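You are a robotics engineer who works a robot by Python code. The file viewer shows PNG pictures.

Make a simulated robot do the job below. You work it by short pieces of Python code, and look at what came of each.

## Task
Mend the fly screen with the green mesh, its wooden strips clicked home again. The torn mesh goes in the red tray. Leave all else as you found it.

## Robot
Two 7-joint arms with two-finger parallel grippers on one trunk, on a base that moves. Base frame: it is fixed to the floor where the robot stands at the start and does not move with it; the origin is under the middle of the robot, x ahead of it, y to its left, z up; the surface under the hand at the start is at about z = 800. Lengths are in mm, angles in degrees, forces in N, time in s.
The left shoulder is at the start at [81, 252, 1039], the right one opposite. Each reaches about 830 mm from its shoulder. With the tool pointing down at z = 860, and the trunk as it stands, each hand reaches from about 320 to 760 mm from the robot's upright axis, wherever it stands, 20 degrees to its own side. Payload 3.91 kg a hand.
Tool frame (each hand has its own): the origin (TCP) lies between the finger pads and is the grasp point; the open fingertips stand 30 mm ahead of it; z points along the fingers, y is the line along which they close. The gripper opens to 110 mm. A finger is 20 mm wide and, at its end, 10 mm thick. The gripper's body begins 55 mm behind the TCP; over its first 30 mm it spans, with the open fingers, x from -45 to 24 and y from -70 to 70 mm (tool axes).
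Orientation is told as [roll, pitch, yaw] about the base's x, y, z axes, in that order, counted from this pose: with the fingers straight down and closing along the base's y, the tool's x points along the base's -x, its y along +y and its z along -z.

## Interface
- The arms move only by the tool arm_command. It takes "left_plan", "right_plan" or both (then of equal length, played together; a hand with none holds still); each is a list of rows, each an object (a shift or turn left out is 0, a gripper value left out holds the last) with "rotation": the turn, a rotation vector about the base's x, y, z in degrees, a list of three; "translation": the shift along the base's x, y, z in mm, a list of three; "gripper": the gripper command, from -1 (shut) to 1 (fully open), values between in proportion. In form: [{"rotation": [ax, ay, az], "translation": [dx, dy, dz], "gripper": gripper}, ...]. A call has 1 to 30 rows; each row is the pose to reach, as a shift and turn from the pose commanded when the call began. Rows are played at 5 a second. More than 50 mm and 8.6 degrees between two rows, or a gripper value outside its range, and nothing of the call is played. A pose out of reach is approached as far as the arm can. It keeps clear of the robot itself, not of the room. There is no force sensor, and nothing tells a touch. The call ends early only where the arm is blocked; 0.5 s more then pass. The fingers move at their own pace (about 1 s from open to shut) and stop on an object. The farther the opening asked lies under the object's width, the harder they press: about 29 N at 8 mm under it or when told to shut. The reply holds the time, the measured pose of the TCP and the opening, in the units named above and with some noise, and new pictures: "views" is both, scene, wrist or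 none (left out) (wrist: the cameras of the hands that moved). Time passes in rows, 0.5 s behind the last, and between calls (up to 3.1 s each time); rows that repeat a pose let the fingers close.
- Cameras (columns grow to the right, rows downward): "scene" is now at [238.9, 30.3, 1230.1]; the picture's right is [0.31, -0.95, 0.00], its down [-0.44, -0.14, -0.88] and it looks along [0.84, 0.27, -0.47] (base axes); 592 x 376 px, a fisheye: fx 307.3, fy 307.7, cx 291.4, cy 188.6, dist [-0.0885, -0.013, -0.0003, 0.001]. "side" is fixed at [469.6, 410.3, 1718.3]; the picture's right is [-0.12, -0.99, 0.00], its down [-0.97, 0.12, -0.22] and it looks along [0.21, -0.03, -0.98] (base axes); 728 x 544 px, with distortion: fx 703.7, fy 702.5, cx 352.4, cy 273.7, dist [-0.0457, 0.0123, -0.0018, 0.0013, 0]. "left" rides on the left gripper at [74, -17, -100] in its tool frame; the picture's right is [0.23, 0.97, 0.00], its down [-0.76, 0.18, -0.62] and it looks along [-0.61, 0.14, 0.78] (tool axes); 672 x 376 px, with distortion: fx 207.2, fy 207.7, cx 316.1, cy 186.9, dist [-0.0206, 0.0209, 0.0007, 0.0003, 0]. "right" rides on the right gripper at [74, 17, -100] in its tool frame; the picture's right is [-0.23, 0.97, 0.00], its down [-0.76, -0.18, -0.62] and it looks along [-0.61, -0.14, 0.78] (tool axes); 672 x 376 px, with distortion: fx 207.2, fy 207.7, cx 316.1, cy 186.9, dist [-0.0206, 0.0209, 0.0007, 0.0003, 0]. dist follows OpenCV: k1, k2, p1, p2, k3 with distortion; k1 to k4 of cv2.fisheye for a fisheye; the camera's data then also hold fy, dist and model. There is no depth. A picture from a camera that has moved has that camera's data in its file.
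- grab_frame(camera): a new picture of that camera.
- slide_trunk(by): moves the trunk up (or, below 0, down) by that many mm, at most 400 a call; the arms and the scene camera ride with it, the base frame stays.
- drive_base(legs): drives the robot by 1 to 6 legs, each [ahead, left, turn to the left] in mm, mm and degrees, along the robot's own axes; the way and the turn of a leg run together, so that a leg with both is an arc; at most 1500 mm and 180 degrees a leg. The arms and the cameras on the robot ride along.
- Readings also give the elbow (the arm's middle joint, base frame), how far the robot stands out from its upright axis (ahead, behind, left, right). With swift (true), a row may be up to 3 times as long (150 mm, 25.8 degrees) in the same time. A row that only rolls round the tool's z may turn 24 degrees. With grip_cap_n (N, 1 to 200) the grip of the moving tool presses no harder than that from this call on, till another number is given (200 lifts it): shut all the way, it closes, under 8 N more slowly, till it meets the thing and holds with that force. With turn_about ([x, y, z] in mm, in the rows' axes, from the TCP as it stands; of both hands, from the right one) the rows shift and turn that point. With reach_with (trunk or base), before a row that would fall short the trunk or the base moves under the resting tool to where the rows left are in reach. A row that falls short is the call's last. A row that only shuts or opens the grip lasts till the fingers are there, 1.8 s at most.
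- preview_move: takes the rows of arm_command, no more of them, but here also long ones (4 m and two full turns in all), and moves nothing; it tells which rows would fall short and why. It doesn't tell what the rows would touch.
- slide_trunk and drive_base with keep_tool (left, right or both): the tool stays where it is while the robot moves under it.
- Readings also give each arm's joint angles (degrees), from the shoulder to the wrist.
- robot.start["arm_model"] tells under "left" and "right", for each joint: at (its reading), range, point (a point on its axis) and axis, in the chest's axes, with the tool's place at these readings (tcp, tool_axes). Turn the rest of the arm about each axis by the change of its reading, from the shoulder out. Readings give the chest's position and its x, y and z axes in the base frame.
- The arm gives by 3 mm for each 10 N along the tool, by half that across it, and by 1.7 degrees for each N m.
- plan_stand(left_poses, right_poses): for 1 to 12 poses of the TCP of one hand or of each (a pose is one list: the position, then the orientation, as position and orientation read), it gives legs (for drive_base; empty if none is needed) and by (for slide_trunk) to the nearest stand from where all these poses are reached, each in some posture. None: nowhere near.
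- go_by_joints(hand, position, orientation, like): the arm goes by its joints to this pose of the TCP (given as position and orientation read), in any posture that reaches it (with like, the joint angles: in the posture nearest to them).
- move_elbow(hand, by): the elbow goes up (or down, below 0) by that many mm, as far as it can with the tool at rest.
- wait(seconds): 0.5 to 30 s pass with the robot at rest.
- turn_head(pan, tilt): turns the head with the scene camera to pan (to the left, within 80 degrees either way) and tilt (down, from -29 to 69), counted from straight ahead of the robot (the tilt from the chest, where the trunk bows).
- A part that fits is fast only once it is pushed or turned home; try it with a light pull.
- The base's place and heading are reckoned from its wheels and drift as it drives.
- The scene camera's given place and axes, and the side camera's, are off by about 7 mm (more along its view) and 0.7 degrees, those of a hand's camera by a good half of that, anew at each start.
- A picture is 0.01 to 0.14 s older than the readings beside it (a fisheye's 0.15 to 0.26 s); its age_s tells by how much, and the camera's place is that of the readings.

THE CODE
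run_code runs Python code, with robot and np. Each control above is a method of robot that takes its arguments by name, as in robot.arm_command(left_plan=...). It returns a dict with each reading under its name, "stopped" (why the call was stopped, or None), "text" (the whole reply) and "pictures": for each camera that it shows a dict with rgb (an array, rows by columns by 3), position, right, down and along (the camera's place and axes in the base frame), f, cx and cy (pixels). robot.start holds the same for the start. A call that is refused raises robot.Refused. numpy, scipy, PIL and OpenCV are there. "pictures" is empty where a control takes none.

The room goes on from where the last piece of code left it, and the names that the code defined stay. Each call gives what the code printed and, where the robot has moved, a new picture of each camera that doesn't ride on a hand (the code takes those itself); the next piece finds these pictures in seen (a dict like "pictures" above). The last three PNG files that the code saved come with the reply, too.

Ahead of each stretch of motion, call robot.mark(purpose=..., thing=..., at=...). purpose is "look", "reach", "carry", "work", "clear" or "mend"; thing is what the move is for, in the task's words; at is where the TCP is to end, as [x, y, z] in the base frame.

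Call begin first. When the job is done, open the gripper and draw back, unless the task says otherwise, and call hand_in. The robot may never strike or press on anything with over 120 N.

Request:
begin()

```text
The code runs in /workdir/runs/start0.
clock: 0.0
left_position: [395.2, 450.2, 992.5]
left_orientation: [0.0, 0.0, 0.1]
left_width: 110.1
left_joint angles: [26.6, 103.3, 23.9, 114.3, 109.1, -99.2, 29.6]
left_elbow: [120.7, 571.3, 1123.5]
right_position: [541.1, 25.3, 1022.9]
right_orientation: [0.0, 0.0, 0.0]
right_width: 110.1
right_joint angles: [135.8, 2.0, -75.9, 67.8, -83.8, 107.8, -111.7]
right_elbow: [405.1, -235.7, 1115.5]
trunk travel left (down, up): [-300.0, 214.0]
robot x, y, heading: [0.2, -0.3, 0.2]
stands out: [589.0, 316.0, 647.0, 314.0]
chest position: [63.5, -0.0, 1050.3]
chest axes: [[0.8328, 0.0, -0.5536], [0.0, 1.0, 0.0], [0.5536, 0.0, 0.8328]]
head pan, tilt: [17.9, 27.8]
at 0 s; pictures: scene, side
```

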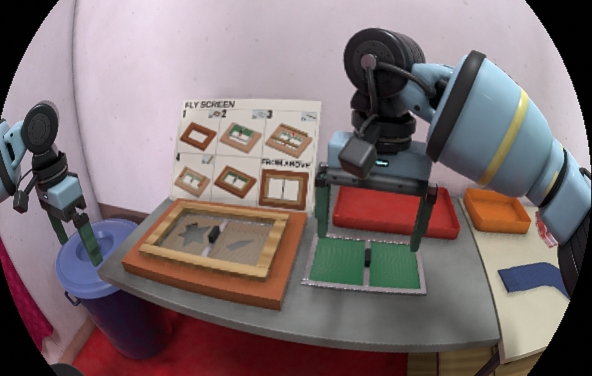

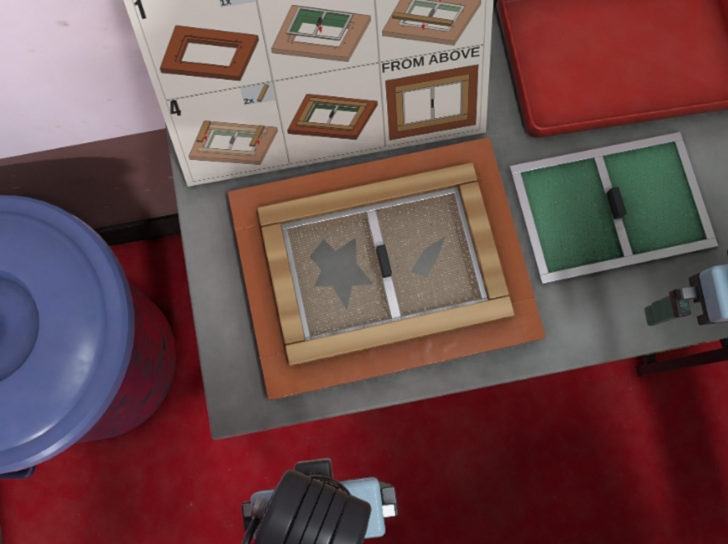

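```python
from PIL import Image
import cv2
print(robot.start.keys())
for k,v in robot.start['pictures'].items():
    print(k,{a:(b if a!='rgb' else b.shape) for a,b in v.items()})
print(robot.start['arm_model'])
def save(p,name,box=None,s=3):
    im=Image.fromarray(p['rgb'] if isinstance(p,dict) else p)
    if box: im=im.crop(box)
    im=im.resize((int(im.width*s),int(im.height*s)),Image.LANCZOS); im.save(name)
P=robot.start['pictures']
save(P['side'],'a.png',(120,0,520,200),4)
save(P['side'],'b.png',(210,120,560,410),4)
save(P['scene'],'c.png',(110,90,340,320),5)
```

```text
dict_keys(['stopped', 'text', 'clock', 'left_position', 'left_orientation', 'left_width', 'left_joint angles', 'left_elbow', 'right_position', 'right_orientation', 'right_width', 'right_joint angles', 'right_elbow', 'trunk travel left (down, up)', 'robot x, y, heading', 'stands out', 'chest position', 'chest axes', 'head pan, tilt', 'pictures', 'arm_model'])
scene {'position': array([ 238.9,   30.3, 1230.1]), 'right': array([ 0.3082, -0.9513,  0.    ]), 'down': array([-0.4442, -0.1439, -0.8843]), 'along': array([ 0.8413,  0.2725, -0.4669]), 'f': 307.3, 'cx': 291.4, 'cy': 188.6, 'fy': 307.7, 'dist': array([-0.0885, -0.013 , -0.0003,  0.001 ]), 'model': 'fisheye', 'age_s': 0.24, 'rgb': (376, 592, 3)}
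right {'position': array([ 467.9,   43.5, 1124.1]), 'right': array([0.2277, 0.9738, 0.0018]), 'down': array([ 0.7607, -0.1791,  0.624 ]), 'along': array([ 0.608 , -0.1408, -0.7814]), 'f': 207.2, 'cx': 316.1, 'cy': 186.9, 'fy': 207.7, 'dist': array([-0.0206,  0.0209,  0.0007,  0.0003,  0.    ]), 'model': 'radial', 'age_s': 0.04, 'rgb': (376, 672, 3)}
left {'position': array([ 321.1,  431.7, 1091.2]), 'right': array([-2.291e-01,  9.734e-01, -1.000e-04]), 'down': array([0.7607, 0.1792, 0.6238]), 'along': array([ 0.6072,  0.1429, -0.7816]), 'f': 207.2, 'cx': 316.1, 'cy': 186.9, 'fy': 207.7, 'dist': array([-0.0206,  0.0209,  0.0007,  0.0003,  0.    ]), 'model': 'radial', 'age_s': 0.047, 'rgb': (376, 672, 3)}
side {'position': array([ 469.6,  410.3, 1718.3]), 'right': array([-0.1192, -0.9929,  0.    ]), 'down': array([-0.9694,  0.1163, -0.216 ]), 'along': array([ 0.2144, -0.0257, -0.9764]), 'f': 703.7, 'cx': 352.4, 'cy': 273.7, 'fy': 702.5, 'dist': array([-0.0457,  0.0123, -0.0018,  0.0013,  0.    ]), 'model': 'radial', 'age_s': 0.038, 'rgb': (544, 728, 3)}
{'left': {'at': [26.57, 103.31, 23.87, 114.35, 109.07, -99.2, 29.63], 'range': [[-66.0, 170.0], [-23.0, 147.0], [-147.0, 147.0], [2.0, 144.0], [-164.0, 164.0], [-115.0, 115.0], [-172.0, 172.0]], 'point': [[20.0, 182.0, 0.0], [20.0, 252.0, 0.0], [9.7, 349.2, 20.6], [5.0, 573.1, 91.4], [71.8, 550.7, 166.2], [202.8, 449.2, 293.4], [233.2, 449.2, 247.6]], 'axis': [[0.0, -1.0, 0.0], [0.8944, 0.0, 0.4473], [0.103, -0.9731, -0.2059], [0.76, 0.2105, -0.6149], [-0.6271, 0.4861, -0.6087], [-0.4097, -0.8704, -0.273], [-0.5538, -0.0006, 0.8327]], 'slides': [False, False, False, False, False, False, False], 'tcp': [308.0, 449.3, 135.2], 'tool_axes': [[-0.8327, -0.0024, -0.5538], [-0.0023, 1.0, -0.0009], [0.5538, 0.0006, -0.8327]]}, 'right':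 {'at': [135.81, 2.0, -75.91, 67.83, -83.82, 107.84, -111.69], 'range': [[-66.0, 170.0], [-23.0, 147.0], [-147.0, 147.0], [2.0, 144.0], [-164.0, 164.0], [-115.0, 115.0], [-172.0, 172.0]], 'point': [[20.0, -182.0, 0.0], [20.0, -252.0, 0.0], [89.6, -255.5, 71.5], [247.3, -234.5, 244.3], [280.5, -159.5, 306.2], [306.2, 25.3, 400.2], [336.6, 25.3, 354.5]], 'axis': [[0.0, -1.0, 0.0], [0.717, 0.0, -0.697], [0.6966, -0.0348, 0.7166], [-0.7014, -0.2432, 0.67], [0.1231, 0.8845, 0.4499], [-0.7735, 0.3695, -0.5149], [0.5542, 0.0, -0.8324]], 'slides': [False, False, False, False, False, False, False], 'tcp': [411.5, 25.3, 242.1], 'tool_axes': [[-0.8324, 0.0, -0.5542], [0.0, 1.0, 0.0], [0.5542, 0.0, -0.8324]]}}
at 0 s; pictures: a.png, b.png, c.png
```

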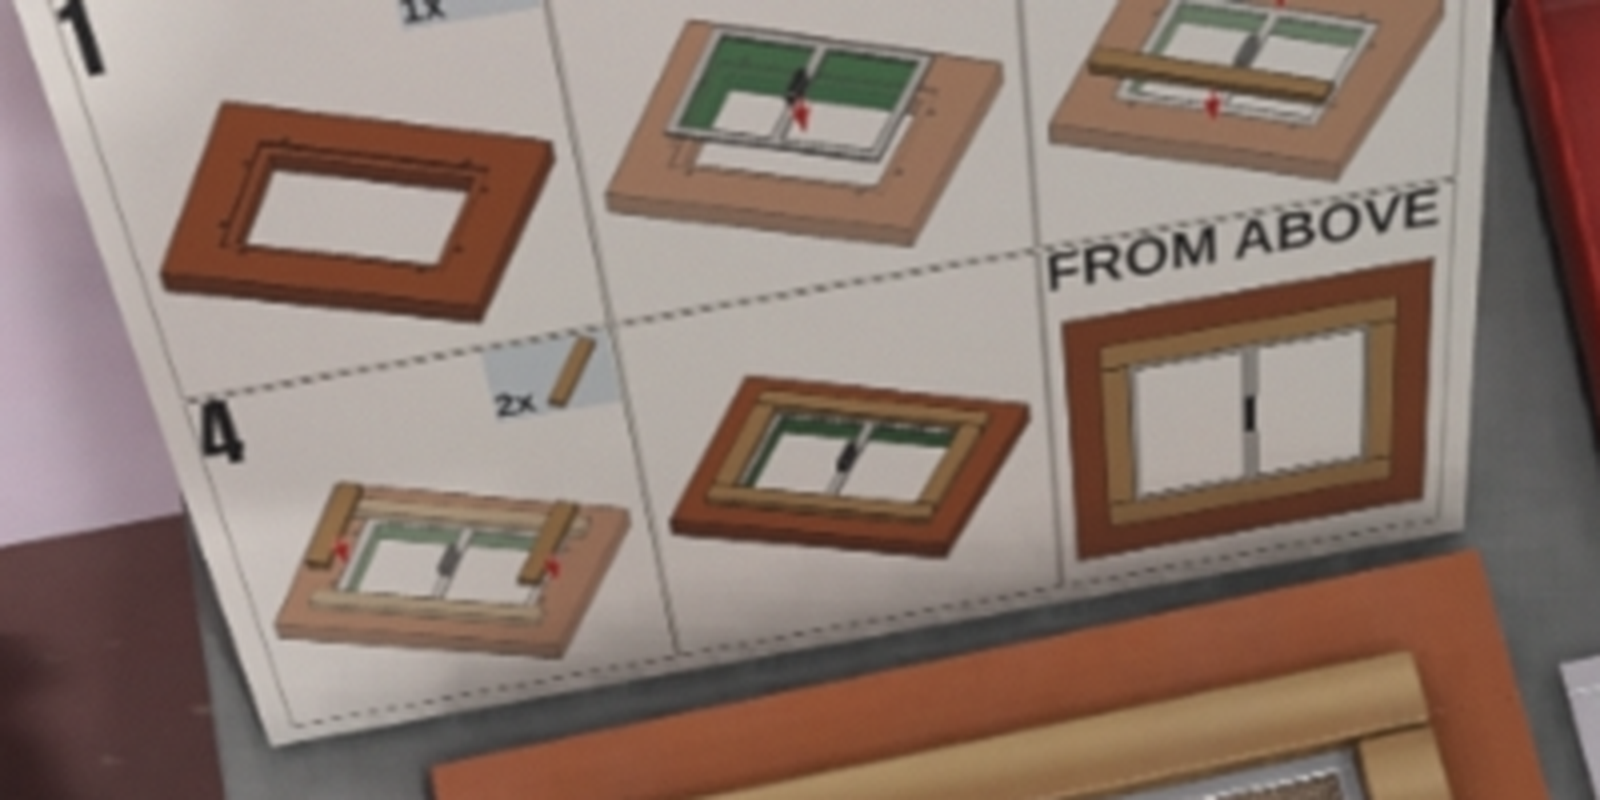

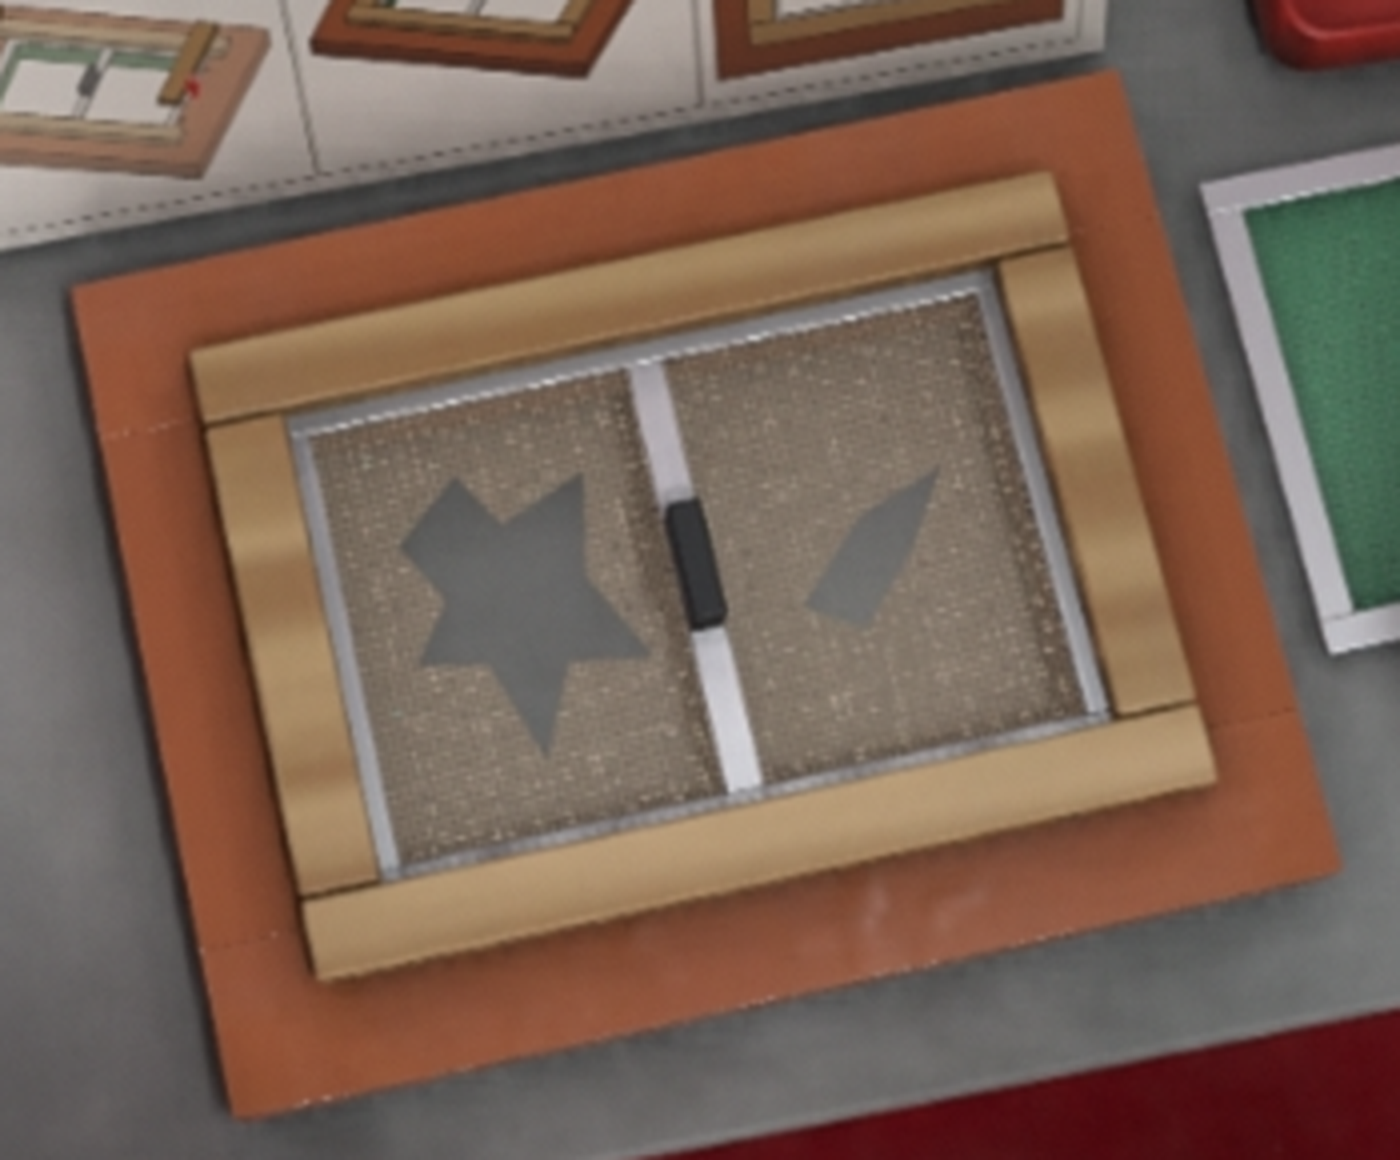

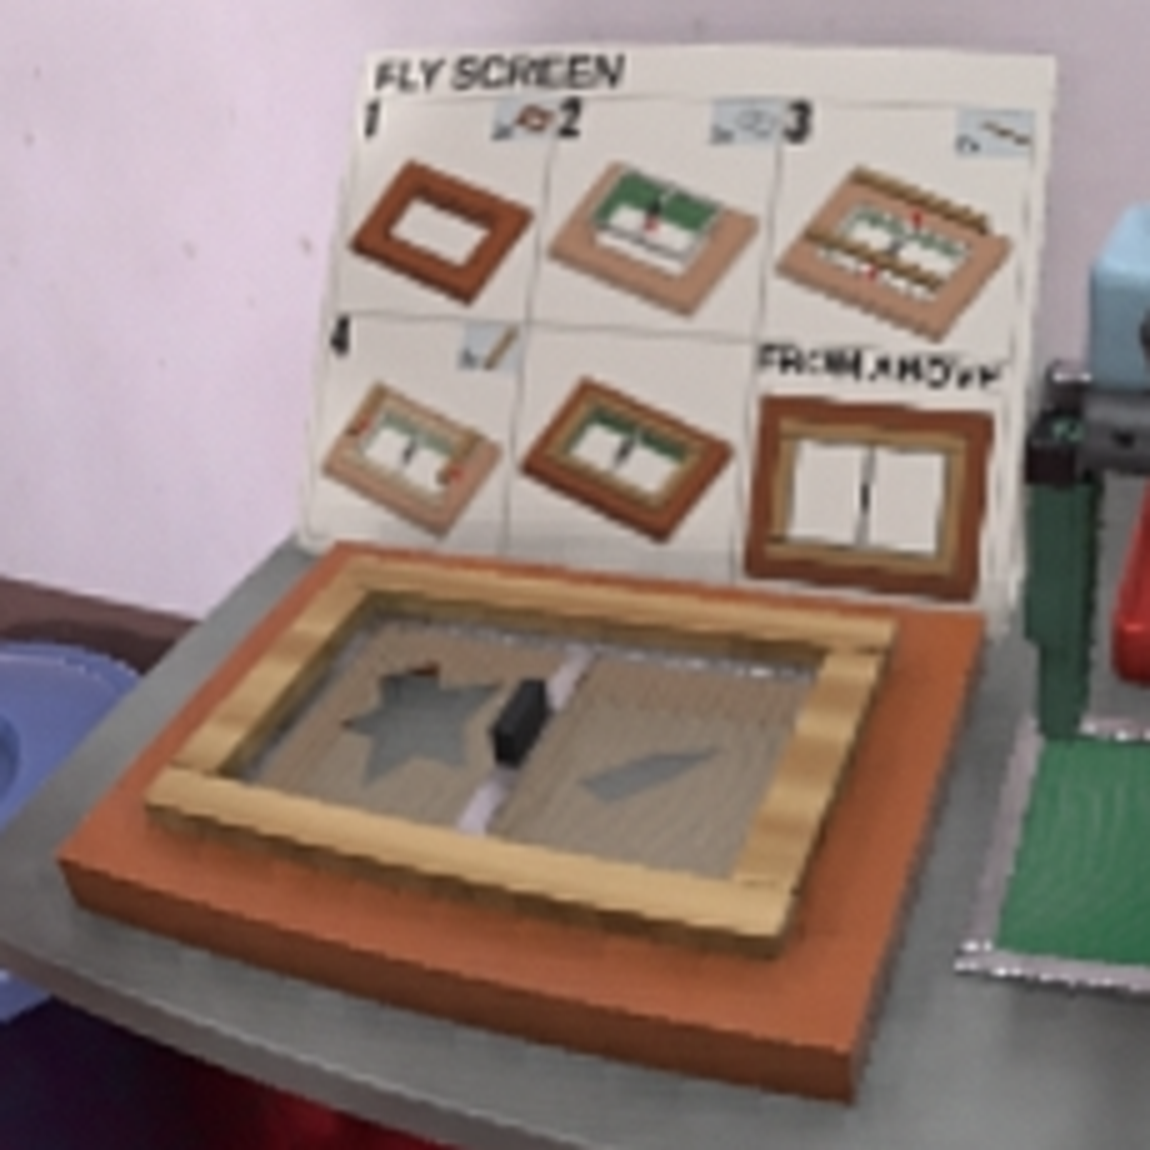

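```python
save(P['left'],'a.png',None,2.2)
save(P['right'],'b.png',None,2.2)
save(P['scene'],'c.png',(280,150,592,376),4.5)
```

```text
at 0 s; pictures: a.png, b.png, c.png
```

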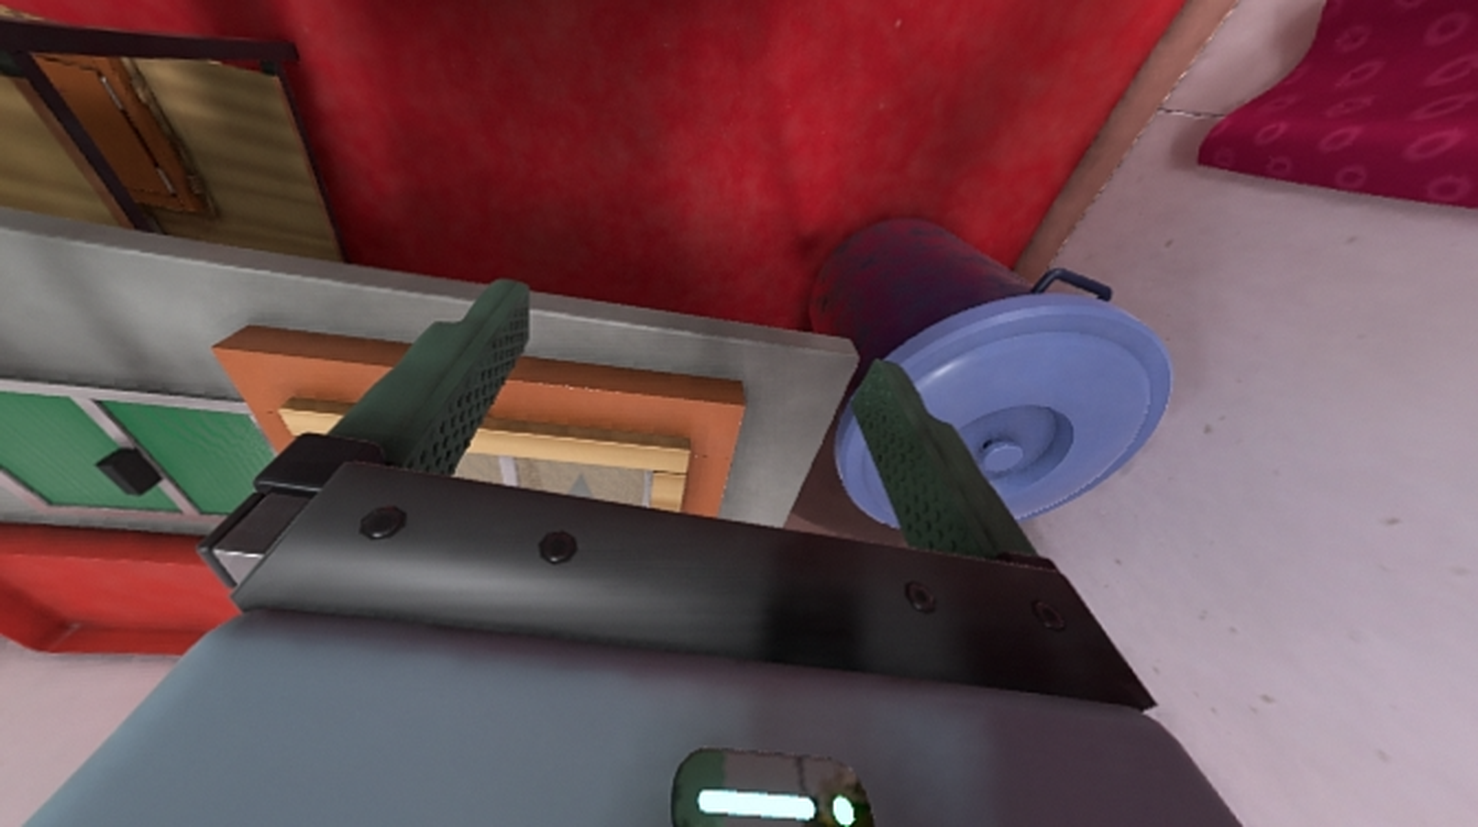

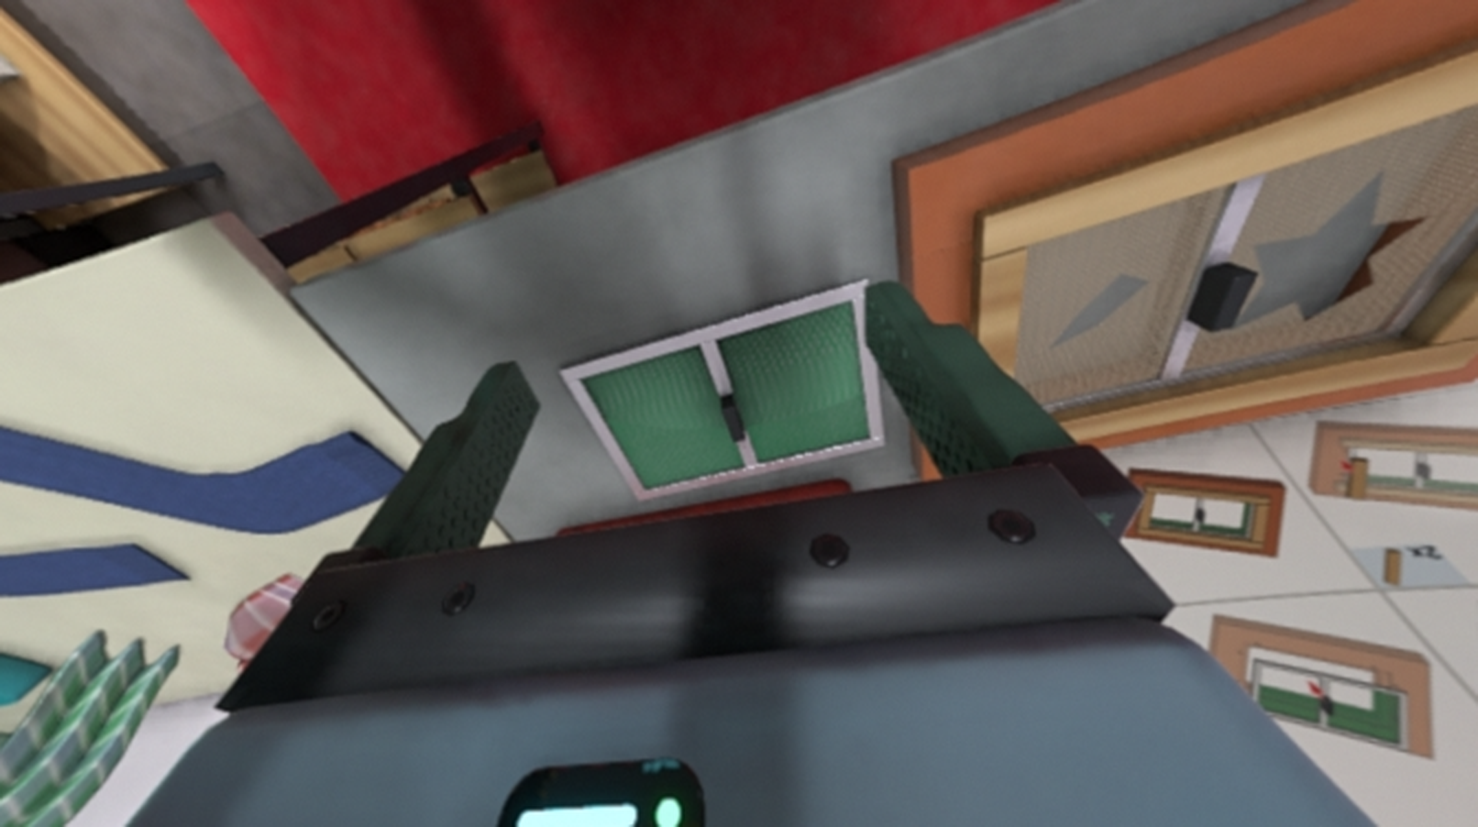

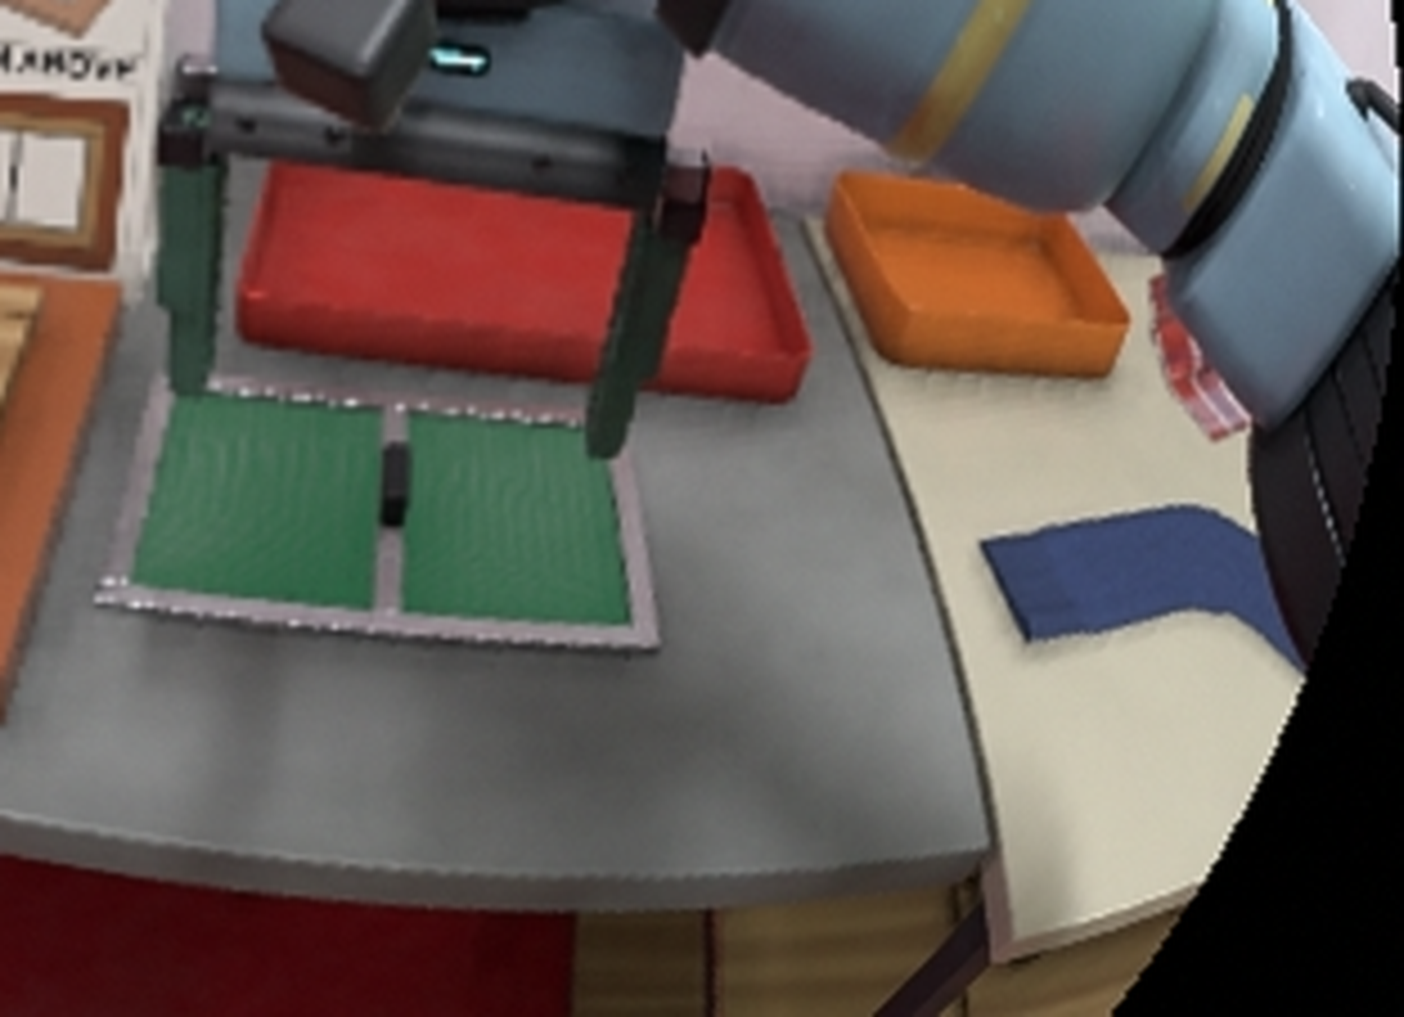

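```python
from scipy.spatial.transform import Rotation as Rot
from scipy.optimize import least_squares
def camR(c):
    M=np.array([c['right'],c['down'],c['along']],float)
    U,_,Vt=np.linalg.svd(M); return U@Vt
def K(c): return np.array([[c['f'],0,c['cx']],[0,c.get('fy',c['f']),c['cy']],[0,0,1.]])
def proj(c,X):
    X=np.atleast_2d(np.array(X,float)); Y=(X-c['position'])@camR(c).T
    if c['model']=='fisheye':
        r=np.hypot(Y[:,0],Y[:,1]); th=np.arctan2(r,Y[:,2]); d=c['dist']
        td=th*(1+d[0]*th**2+d[1]*th**4+d[2]*th**6+d[3]*th**8)
        x=Y[:,0]/np.maximum(r,1e-9)*td; y=Y[:,1]/np.maximum(r,1e-9)*td
    else:
        a=Y[:,0]/Y[:,2]; b=Y[:,1]/Y[:,2]; k1,k2,p1,p2,k3=c['dist']; r2=a*a+b*b
        g=1+k1*r2+k2*r2**2+k3*r2**3
        x=a*g+2*p1*a*b+p2*(r2+2*a*a); y=b*g+p1*(r2+2*b*b)+2*p2*a*b
    return np.c_[c['f']*x+c['cx'],c['fy']*y+c['cy']]
def ray(c,uv):
    uv=np.array(uv,float).reshape(-1,1,2)
    if c['model']=='fisheye': n=cv2.fisheye.undistortPoints(uv,K(c),np.array(c['dist'],float))
    else: n=cv2.undistortPointsIter(uv,K(c),np.array(c['dist'],float),None,None,(cv2.TERM_CRITERIA_COUNT|cv2.TERM_CRITERIA_EPS,100,1e-9))
    n=n.reshape(-1,2); d=np.c_[n,np.ones(len(n))]@camR(c)
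    return d/np.linalg.norm(d,axis=1)[:,None]
def onz(c,uv,z):
    d=ray(c,uv); t=(z-c['position'][2])/d[:,2]; return c['position']+d*t[:,None]
def tri(obs):
    A=np.zeros((3,3));b=np.zeros(3)
    for c,uv in obs:
        d=ray(c,uv)[0]; M=np.eye(3)-np.outer(d,d); A+=M; b+=M@c['position']
    X=np.linalg.solve(A,b); return X,[np.round(proj(c,X)[0]-uv,1) for c,uv in obs]
def avg(cam,n=6):
    fs=[robot.grab_frame(camera=cam)['pictures'][cam] for i in range(n)]
    c=dict(fs[-1]); c['rgb']=np.mean([f['rgb'].astype(float) for f in fs],0).round().astype(np.uint8)
    for k in ['position','right','down','along']: c[k]=np.mean([f[k] for f in fs],0)
    return c
A0={k:avg(k) for k in ['side','scene','left','right']}
for k in A0: print(k,A0[k]['position'],A0[k]['along'])
np.set_printoptions(precision=1,suppress=True,linewidth=150)
def sb(x,y): return [210+(x+.5)/4-.5,120+(y+.5)/4-.5]
def sc(x,y): return [110+(x+.5)/5-.5,90+(y+.5)/5-.5]
def sw(x,y): return [(x+.5)/2.2-.5,(y+.5)/2.2-.5]
S,C,L,R=[P[k] for k in ['side','scene','left','right']]
print('frame near left',tri([(S,sb(233,1118)),(C,sc(57,857)),(L,sw(745,404))]))
print('frame near right',tri([(S,sb(1340,871)),(C,sc(853,1053)),(L,sw(214,347)),(R,sw(910,167))]))
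print('frame far right',tri([(S,sb(1117,70)),(C,sc(985,615))]))
print('frame far left',tri([(S,sb(72,288)),(C,sc(335,543))]))
print('strip near left',tri([(S,sb(317,980)),(C,sc(145,797)),(L,sw(690,449))]))
print('strip near right',tri([(S,sb(1217,780)),(C,sc(780,935)),(L,sw(279,409)),(R,sw(985,216))]))
print('strip far right',tri([(S,sb(1050,171)),(C,sc(897,622))]))
print('strip far left',tri([(S,sb(190,353)),(C,sc(357,560))]))
```

```text
side [ 469.6  410.3 1718.3] [ 0.2144 -0.0257 -0.9764]
scene [ 238.9   30.3 1230.1] [ 0.8413  0.2725 -0.4669]
left [ 321.1  431.7 1091.2] [ 0.6072  0.1429 -0.7816]
right [ 467.9   43.5 1124.1] [ 0.608  -0.1408 -0.7814]
frame near left (array([518.3, 512.3, 827.5]), [array([-1. , -0.1]), array([-1.1,  2.5]), array([-1.8,  3.5])])
frame near right (array([551.9, 154. , 830.8]), [array([0.5, 0.7]), array([-1.4,  5.4]), array([-1.8,  4.5]), array([1., 3.])])
frame far right (array([824.9, 184.1, 846.9]), [array([ 0.8, -0.7]), array([-0.5,  0.2])])
frame far left (array([791.3, 537. , 840.8]), [array([-0.1,  0.2]), array([ 0.1, -0. ])])
strip near left (array([557.4, 480.1, 843.6]), [array([-0.7, -0.9]), array([-1.3,  3. ]), array([-1.5,  3.6])])
strip near right (array([584.1, 192.1, 846.4]), [array([0.3, 0.3]), array([-1.4,  5.3]), array([-1.8,  4.3]), array([0.6, 2.7])])
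strip far right (array([787.4, 214.8, 859.8]), [array([ 0.7, -0.7]), array([-0.5,  0.3])])
strip far left (array([761.3, 498.2, 853.4]), [array([ 0.5, -0.8]), array([-0.4,  0.2])])
at 0 s; pictures: none, as the robot has not moved
```

```python
save(A0['side'],'a.png',(490,0,728,300),5)
save(A0['right'],'b.png',(390,0,672,230),5)
save(A0['left'],'c.png',(0,120,380,310),4)
```

```text
at 0 s; pictures: a.png, b.png, c.png
```

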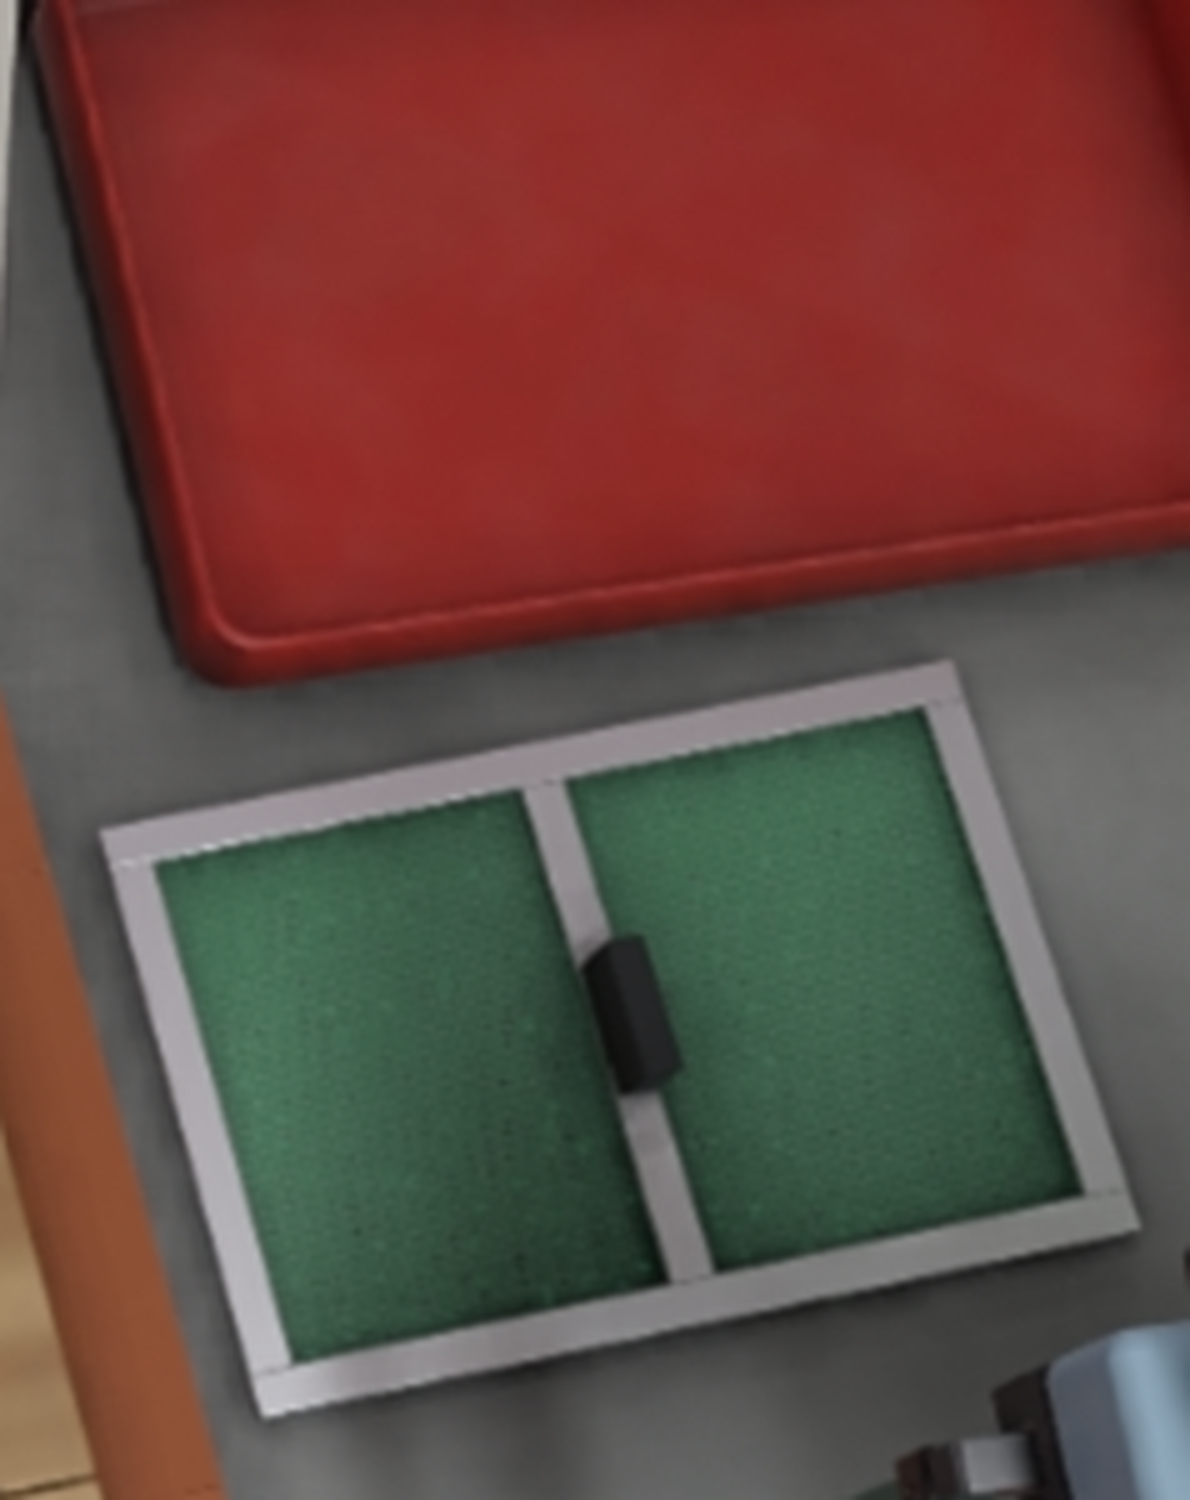

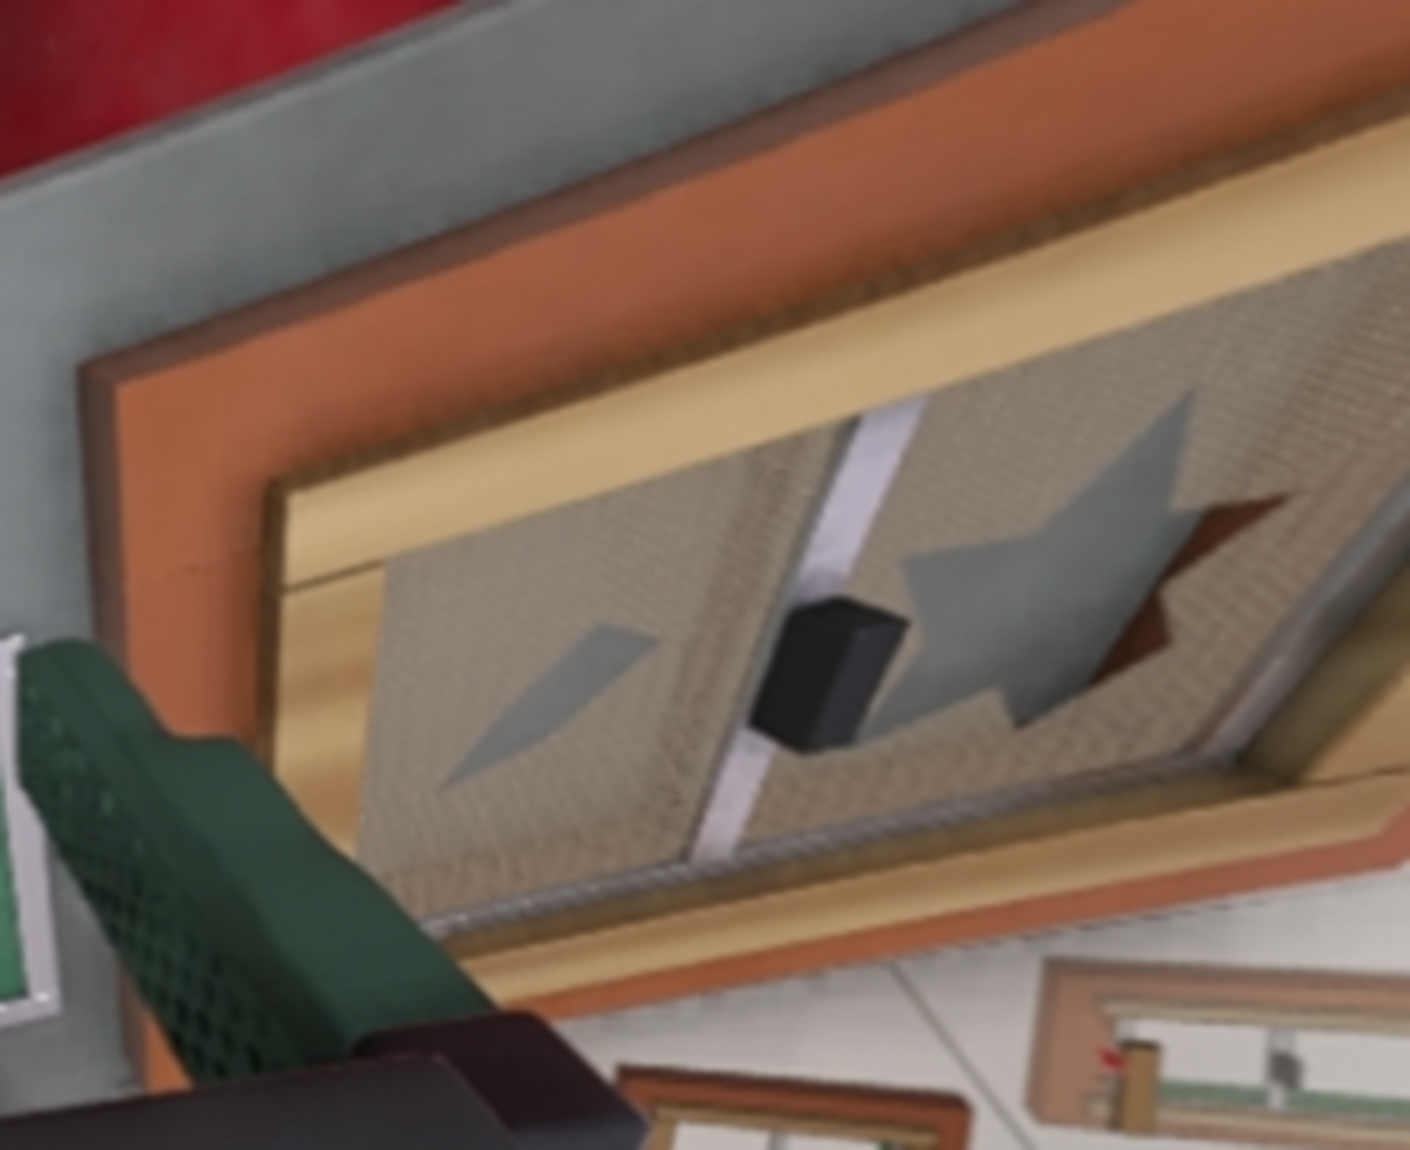

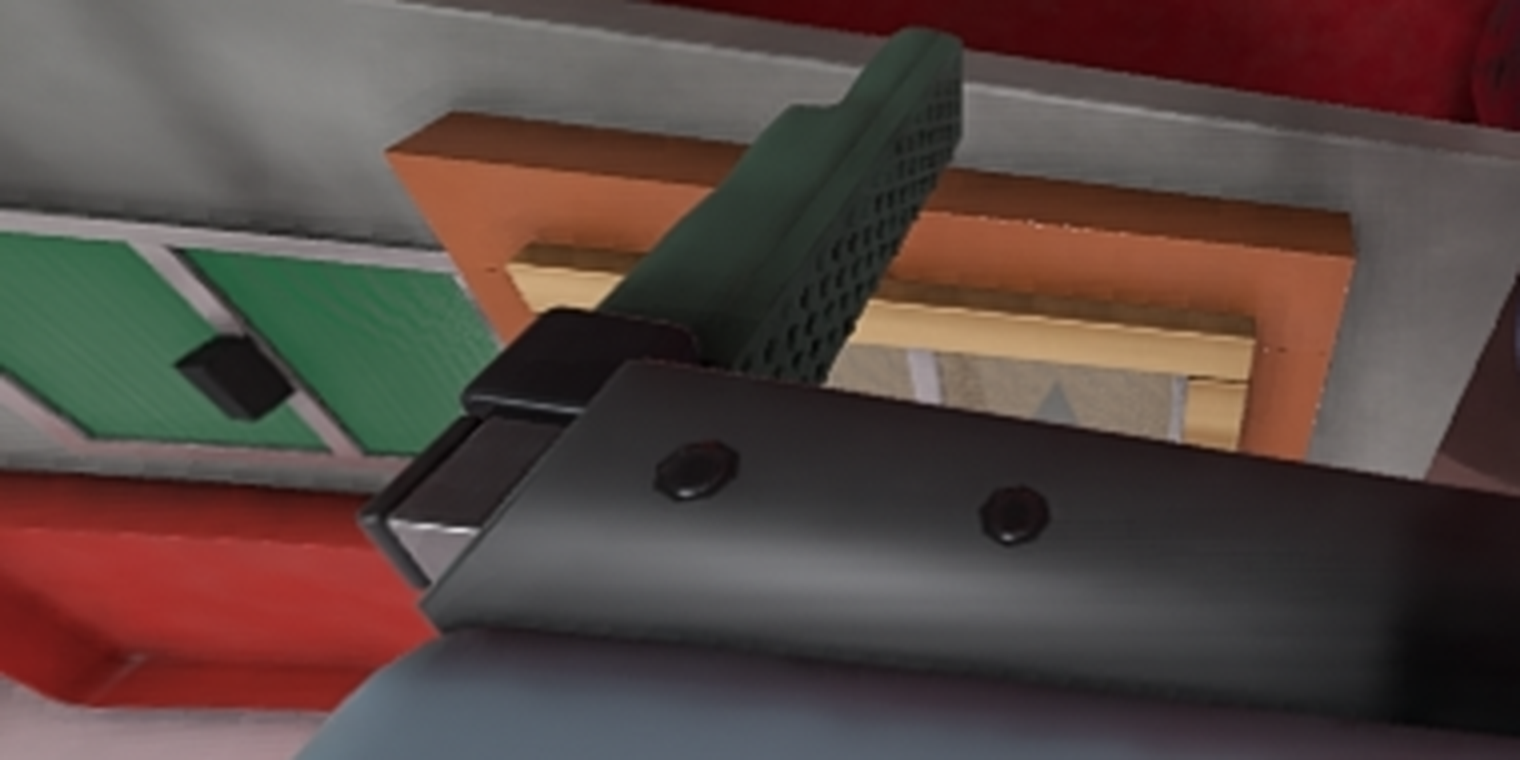

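```python
def cr(x0,y0,s): return lambda x,y:[x0+(x+.5)/s-.5,y0+(y+.5)/s-.5]
sg=cr(490,0,5); rb=cr(390,0,5); lc=cr(0,120,4); cg=cr(280,150,4.5)
prm0=dict(fx=672,fy=347,fyaw=6,fa=137,fb=180,zt=800,zf=832,sa=103,sb=145,sw=25,zs=847,gx=690,gy=20,gyaw=6,ga=80,gb=120,zg=804,gw=12,hl=20,hw=6,hh=25,zm=830)
def loc(m,pre,p,q,z):
    a=np.radians(m[pre+'yaw']); return np.array([m[pre+'x']+p*np.cos(a)-q*np.sin(a),m[pre+'y']+p*np.sin(a)+q*np.cos(a),z])
F=lambda i,j,z='zf':(lambda m:loc(m,'f',i*m['fa'],j*m['fb'],m[z]))
T=lambda i,j,di=0,dj=0:(lambda m:loc(m,'f',i*(m['sa']-di*m['sw']),j*(m['sb']-dj*m['sw']),m['zs']))
G=lambda i,j,d=0:(lambda m:loc(m,'g',i*(m['ga']-d*m['gw']),j*(m['gb']-d*m['gw']),m['zg']))
GH=lambda i,j,t=1:(lambda m:loc(m,'g',i*m['hl'],j*m['hw'],m['zg']+t*m['hh']))
FH=lambda i,j,t=1:(lambda m:loc(m,'f',i*m['hl'],j*m['hw'],m['zm']+t*m['hh']))
obs=[('side',F(-1,1),sb(233,1118)),('side',F(-1,-1),sb(1340,871)),('side',F(1,-1),sb(1117,70)),('side',F(1,1),sb(72,288)),
('side',T(-1,1),sb(317,980)),('side',T(-1,-1),sb(1217,780)),('side',T(1,-1),sb(1050,171)),('side',T(1,1),sb(190,353)),
('side',T(-1,1,1),sb(301,897)),('side',T(-1,-1,1),sb(1196,703)),('side',T(1,-1,1),sb(1070,243)),('side',T(1,1,1),sb(206,427)),
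('side',T(-1,1,1,1),sb(379,880)),('side',T(-1,-1,1,1),sb(1118,717)),('side',T(1,-1,1,1),sb(998,259)),('side',T(1,1,1,1),sb(286,412)),
('side',G(1,1),sg(100,830)),('side',G(1,-1),sg(951,658)),('side',G(-1,-1),sg(1140,1226)),('side',G(-1,1),sg(265,1418)),
('side',G(1,1,1),sg(155,863)),('side',G(1,-1,1),sg(925,707)),('side',G(-1,-1,1),sg(1084,1194)),('side',G(-1,1,1),sg(292,1364)),
('side',GH(1,-1),sg(641,933)),('side',GH(-1,-1),sg(684,1070)),('side',GH(-1,1,0),sg(620,1096)),('side',GH(1,1,0),sg(581,964)),
('side',FH(1,-1),sb(701,497)),('side',FH(-1,1,0),sb(692,632)),
('scene',F(-1,1),sc(57,857)),('scene',F(-1,-1),sc(853,1053)),('scene',F(1,-1),sc(985,615)),('scene',F(1,1),sc(335,543)),('scene',F(-1,-1,'zt'),sc(853,1103)),('scene',F(-1,1,'zt'),sc(78,905)),
('scene',T(-1,1),sc(145,797)),('scene',T(-1,-1),sc(780,935)),('scene',T(1,-1),sc(897,622)),('scene',T(1,1),sc(357,560)),
('scene',G(-1,1),cg(95,598)),('scene',G(-1,-1),cg(660,643)),('scene',G(-1,-1,1),cg(630,624)),('scene',G(-1,1,1),cg(132,582)),
('left',F(-1,1),lc(1356,259)),('left',F(-1,1,'zt'),lc(1351,213)),('left',F(-1,-1),lc(385,153)),('left',F(-1,-1,'zt'),lc(453,112)),
('left',T(-1,1),lc(1255,338)),('left',T(-1,-1),lc(505,265)),('left',T(-1,1,1),lc(1249,380)),('left',T(-1,1,1,1),lc(1189,375)),
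('left',G(1,-1,1),lc(92,437)),('left',GH(-1,-1),lc(174,366)),('left',GH(1,1,0),lc(295,392)),
('right',F(-1,-1),rb(117,386)),('right',F(-1,-1,'zt'),rb(78,366)),('right',T(-1,-1),rb(287,492)),('right',T(-1,-1,1),rb(282,592)),('right',T(-1,-1,1,1),rb(387,563)),('right',T(1,1,1,1),rb(1297,783)),('right',T(1,1),rb(1378,832)),
('right',FH(-1,1),rb(908,621)),('right',FH(1,-1,0),rb(750,723)),('right',FH(-1,-1,0),rb(797,604)),
('right',G(-1,-1),sw(560,372)),('right',G(-1,1),sw(868,281)),('right',G(1,1),sw(885,444)),('right',G(1,-1),sw(638,499)),
]
def adj(c,e):
    c=dict(c); M=camR(c); Q=Rot.from_rotvec(np.radians(e[3:6])).as_matrix()
    c['position']=c['position']+e[:3]@M; M2=Q@M
    c['right'],c['down'],c['along']=M2; return c
names=list(prm0); cams=['side','scene','left','right']
sig={'side':[4,4,7,.4,.4,.4],'scene':[4,4,7,.4,.4,.4],'left':[2.3,2.3,4,.25,.25,.25],'right':[2.3,2.3,4,.25,.25,.25]}
def res(x):
    m=dict(zip(names,x)); E={k:x[len(names)+6*i:len(names)+6*i+6] for i,k in enumerate(cams)}
    cc={k:adj(A0[k],E[k]) for k in cams}
    r=[(proj(cc[k],f(m))[0]-uv)/0.5 for k,f,uv in obs]
    return np.concatenate(r+[E[k]/sig[k] for k in cams])
o=least_squares(res,np.r_[list(prm0.values()),np.zeros(24)],loss='soft_l1')
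m=dict(zip(names,o.x)); sd=np.sqrt(np.diag(np.linalg.inv(o.jac.T@o.jac)))
print({k:(round(v,1),round(s,1)) for (k,v),s in zip(m.items(),sd)})
E={k:o.x[len(names)+6*i:len(names)+6*i+6] for i,k in enumerate(cams)}
np.set_printoptions(precision=2)
print(E)
r=res(o.x)[:2*len(obs)].reshape(-1,2)*.5
print([(i,obs[i][0],r[i].round(1)) for i in range(len(obs)) if np.abs(r[i]).max()>.7])
```

```text
{'fx': (np.float64(669.4), np.float64(3.4)), 'fy': (np.float64(344.2), np.float64(2.6)), 'fyaw': (np.float64(5.9), np.float64(0.2)), 'fa': (np.float64(139.8), np.float64(1.3)), 'fb': (np.float64(180.0), np.float64(1.6)), 'zt': (np.float64(801.8), np.float64(3.9)), 'zf': (np.float64(832.1), np.float64(3.7)), 'sa': (np.float64(104.1), np.float64(1.0)), 'sb': (np.float64(145.0), np.float64(1.3)), 'sw': (np.float64(25.7), np.float64(0.4)), 'zs': (np.float64(846.7), np.float64(3.6)), 'gx': (np.float64(719.8), np.float64(3.9)), 'gy': (np.float64(18.3), np.float64(3.1)), 'gyaw': (np.float64(5.5), np.float64(0.3)), 'ga': (np.float64(84.8), np.float64(0.8)), 'gb': (np.float64(125.0), np.float64(1.2)), 'zg': (np.float64(806.5), np.float64(4.2)), 'gw': (np.float64(12.4), np.float64(0.4)), 'hl': (np.float64(19.3), np.float64(0.3)), 'hw': (np.float64(4.6), np.float64(0.4)), 'hh': (np.float64(20.0), np.float64(0.9)), 'zm': (np.float64(832.6), np.float64(3.8))}
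{'side': array([-0.99, -0.7 , -5.94,  0.32, -0.19,  0.27]), 'scene': array([  0.52,   2.18, -13.06,   0.66,  -0.19,  -0.59]), 'left': array([-1.74,  0.55, -0.52,  0.3 ,  0.4 ,  0.37]), 'right': array([ 1.72, -0.75,  1.23,  0.01,  0.25,  0.24])}
[(15, 'side', array([-0.9, -0.4])), (28, 'side', array([-1. ,  0.3])), (33, 'scene', array([ 0.8, -0.2])), (52, 'left', array([-0.5,  1.3])), (54, 'left', array([ 1.2, -0.1])), (57, 'right', array([0.1, 1. ])), (62, 'right', array([ 1. , -0.3])), (68, 'right', array([0.8, 0.4]))]
at 0 s; pictures: none, as the robot has not moved
```

```python
S2=avg('side',16); C2=avg('scene',16)
save(S2,'a.png',(150,0,380,95),7)
save(S2,'b.png',(360,0,500,145),8)
save(C2,'c.png',(170,95,325,215),10)
```

```text
at 0 s; pictures: a.png, b.png, c.png
```

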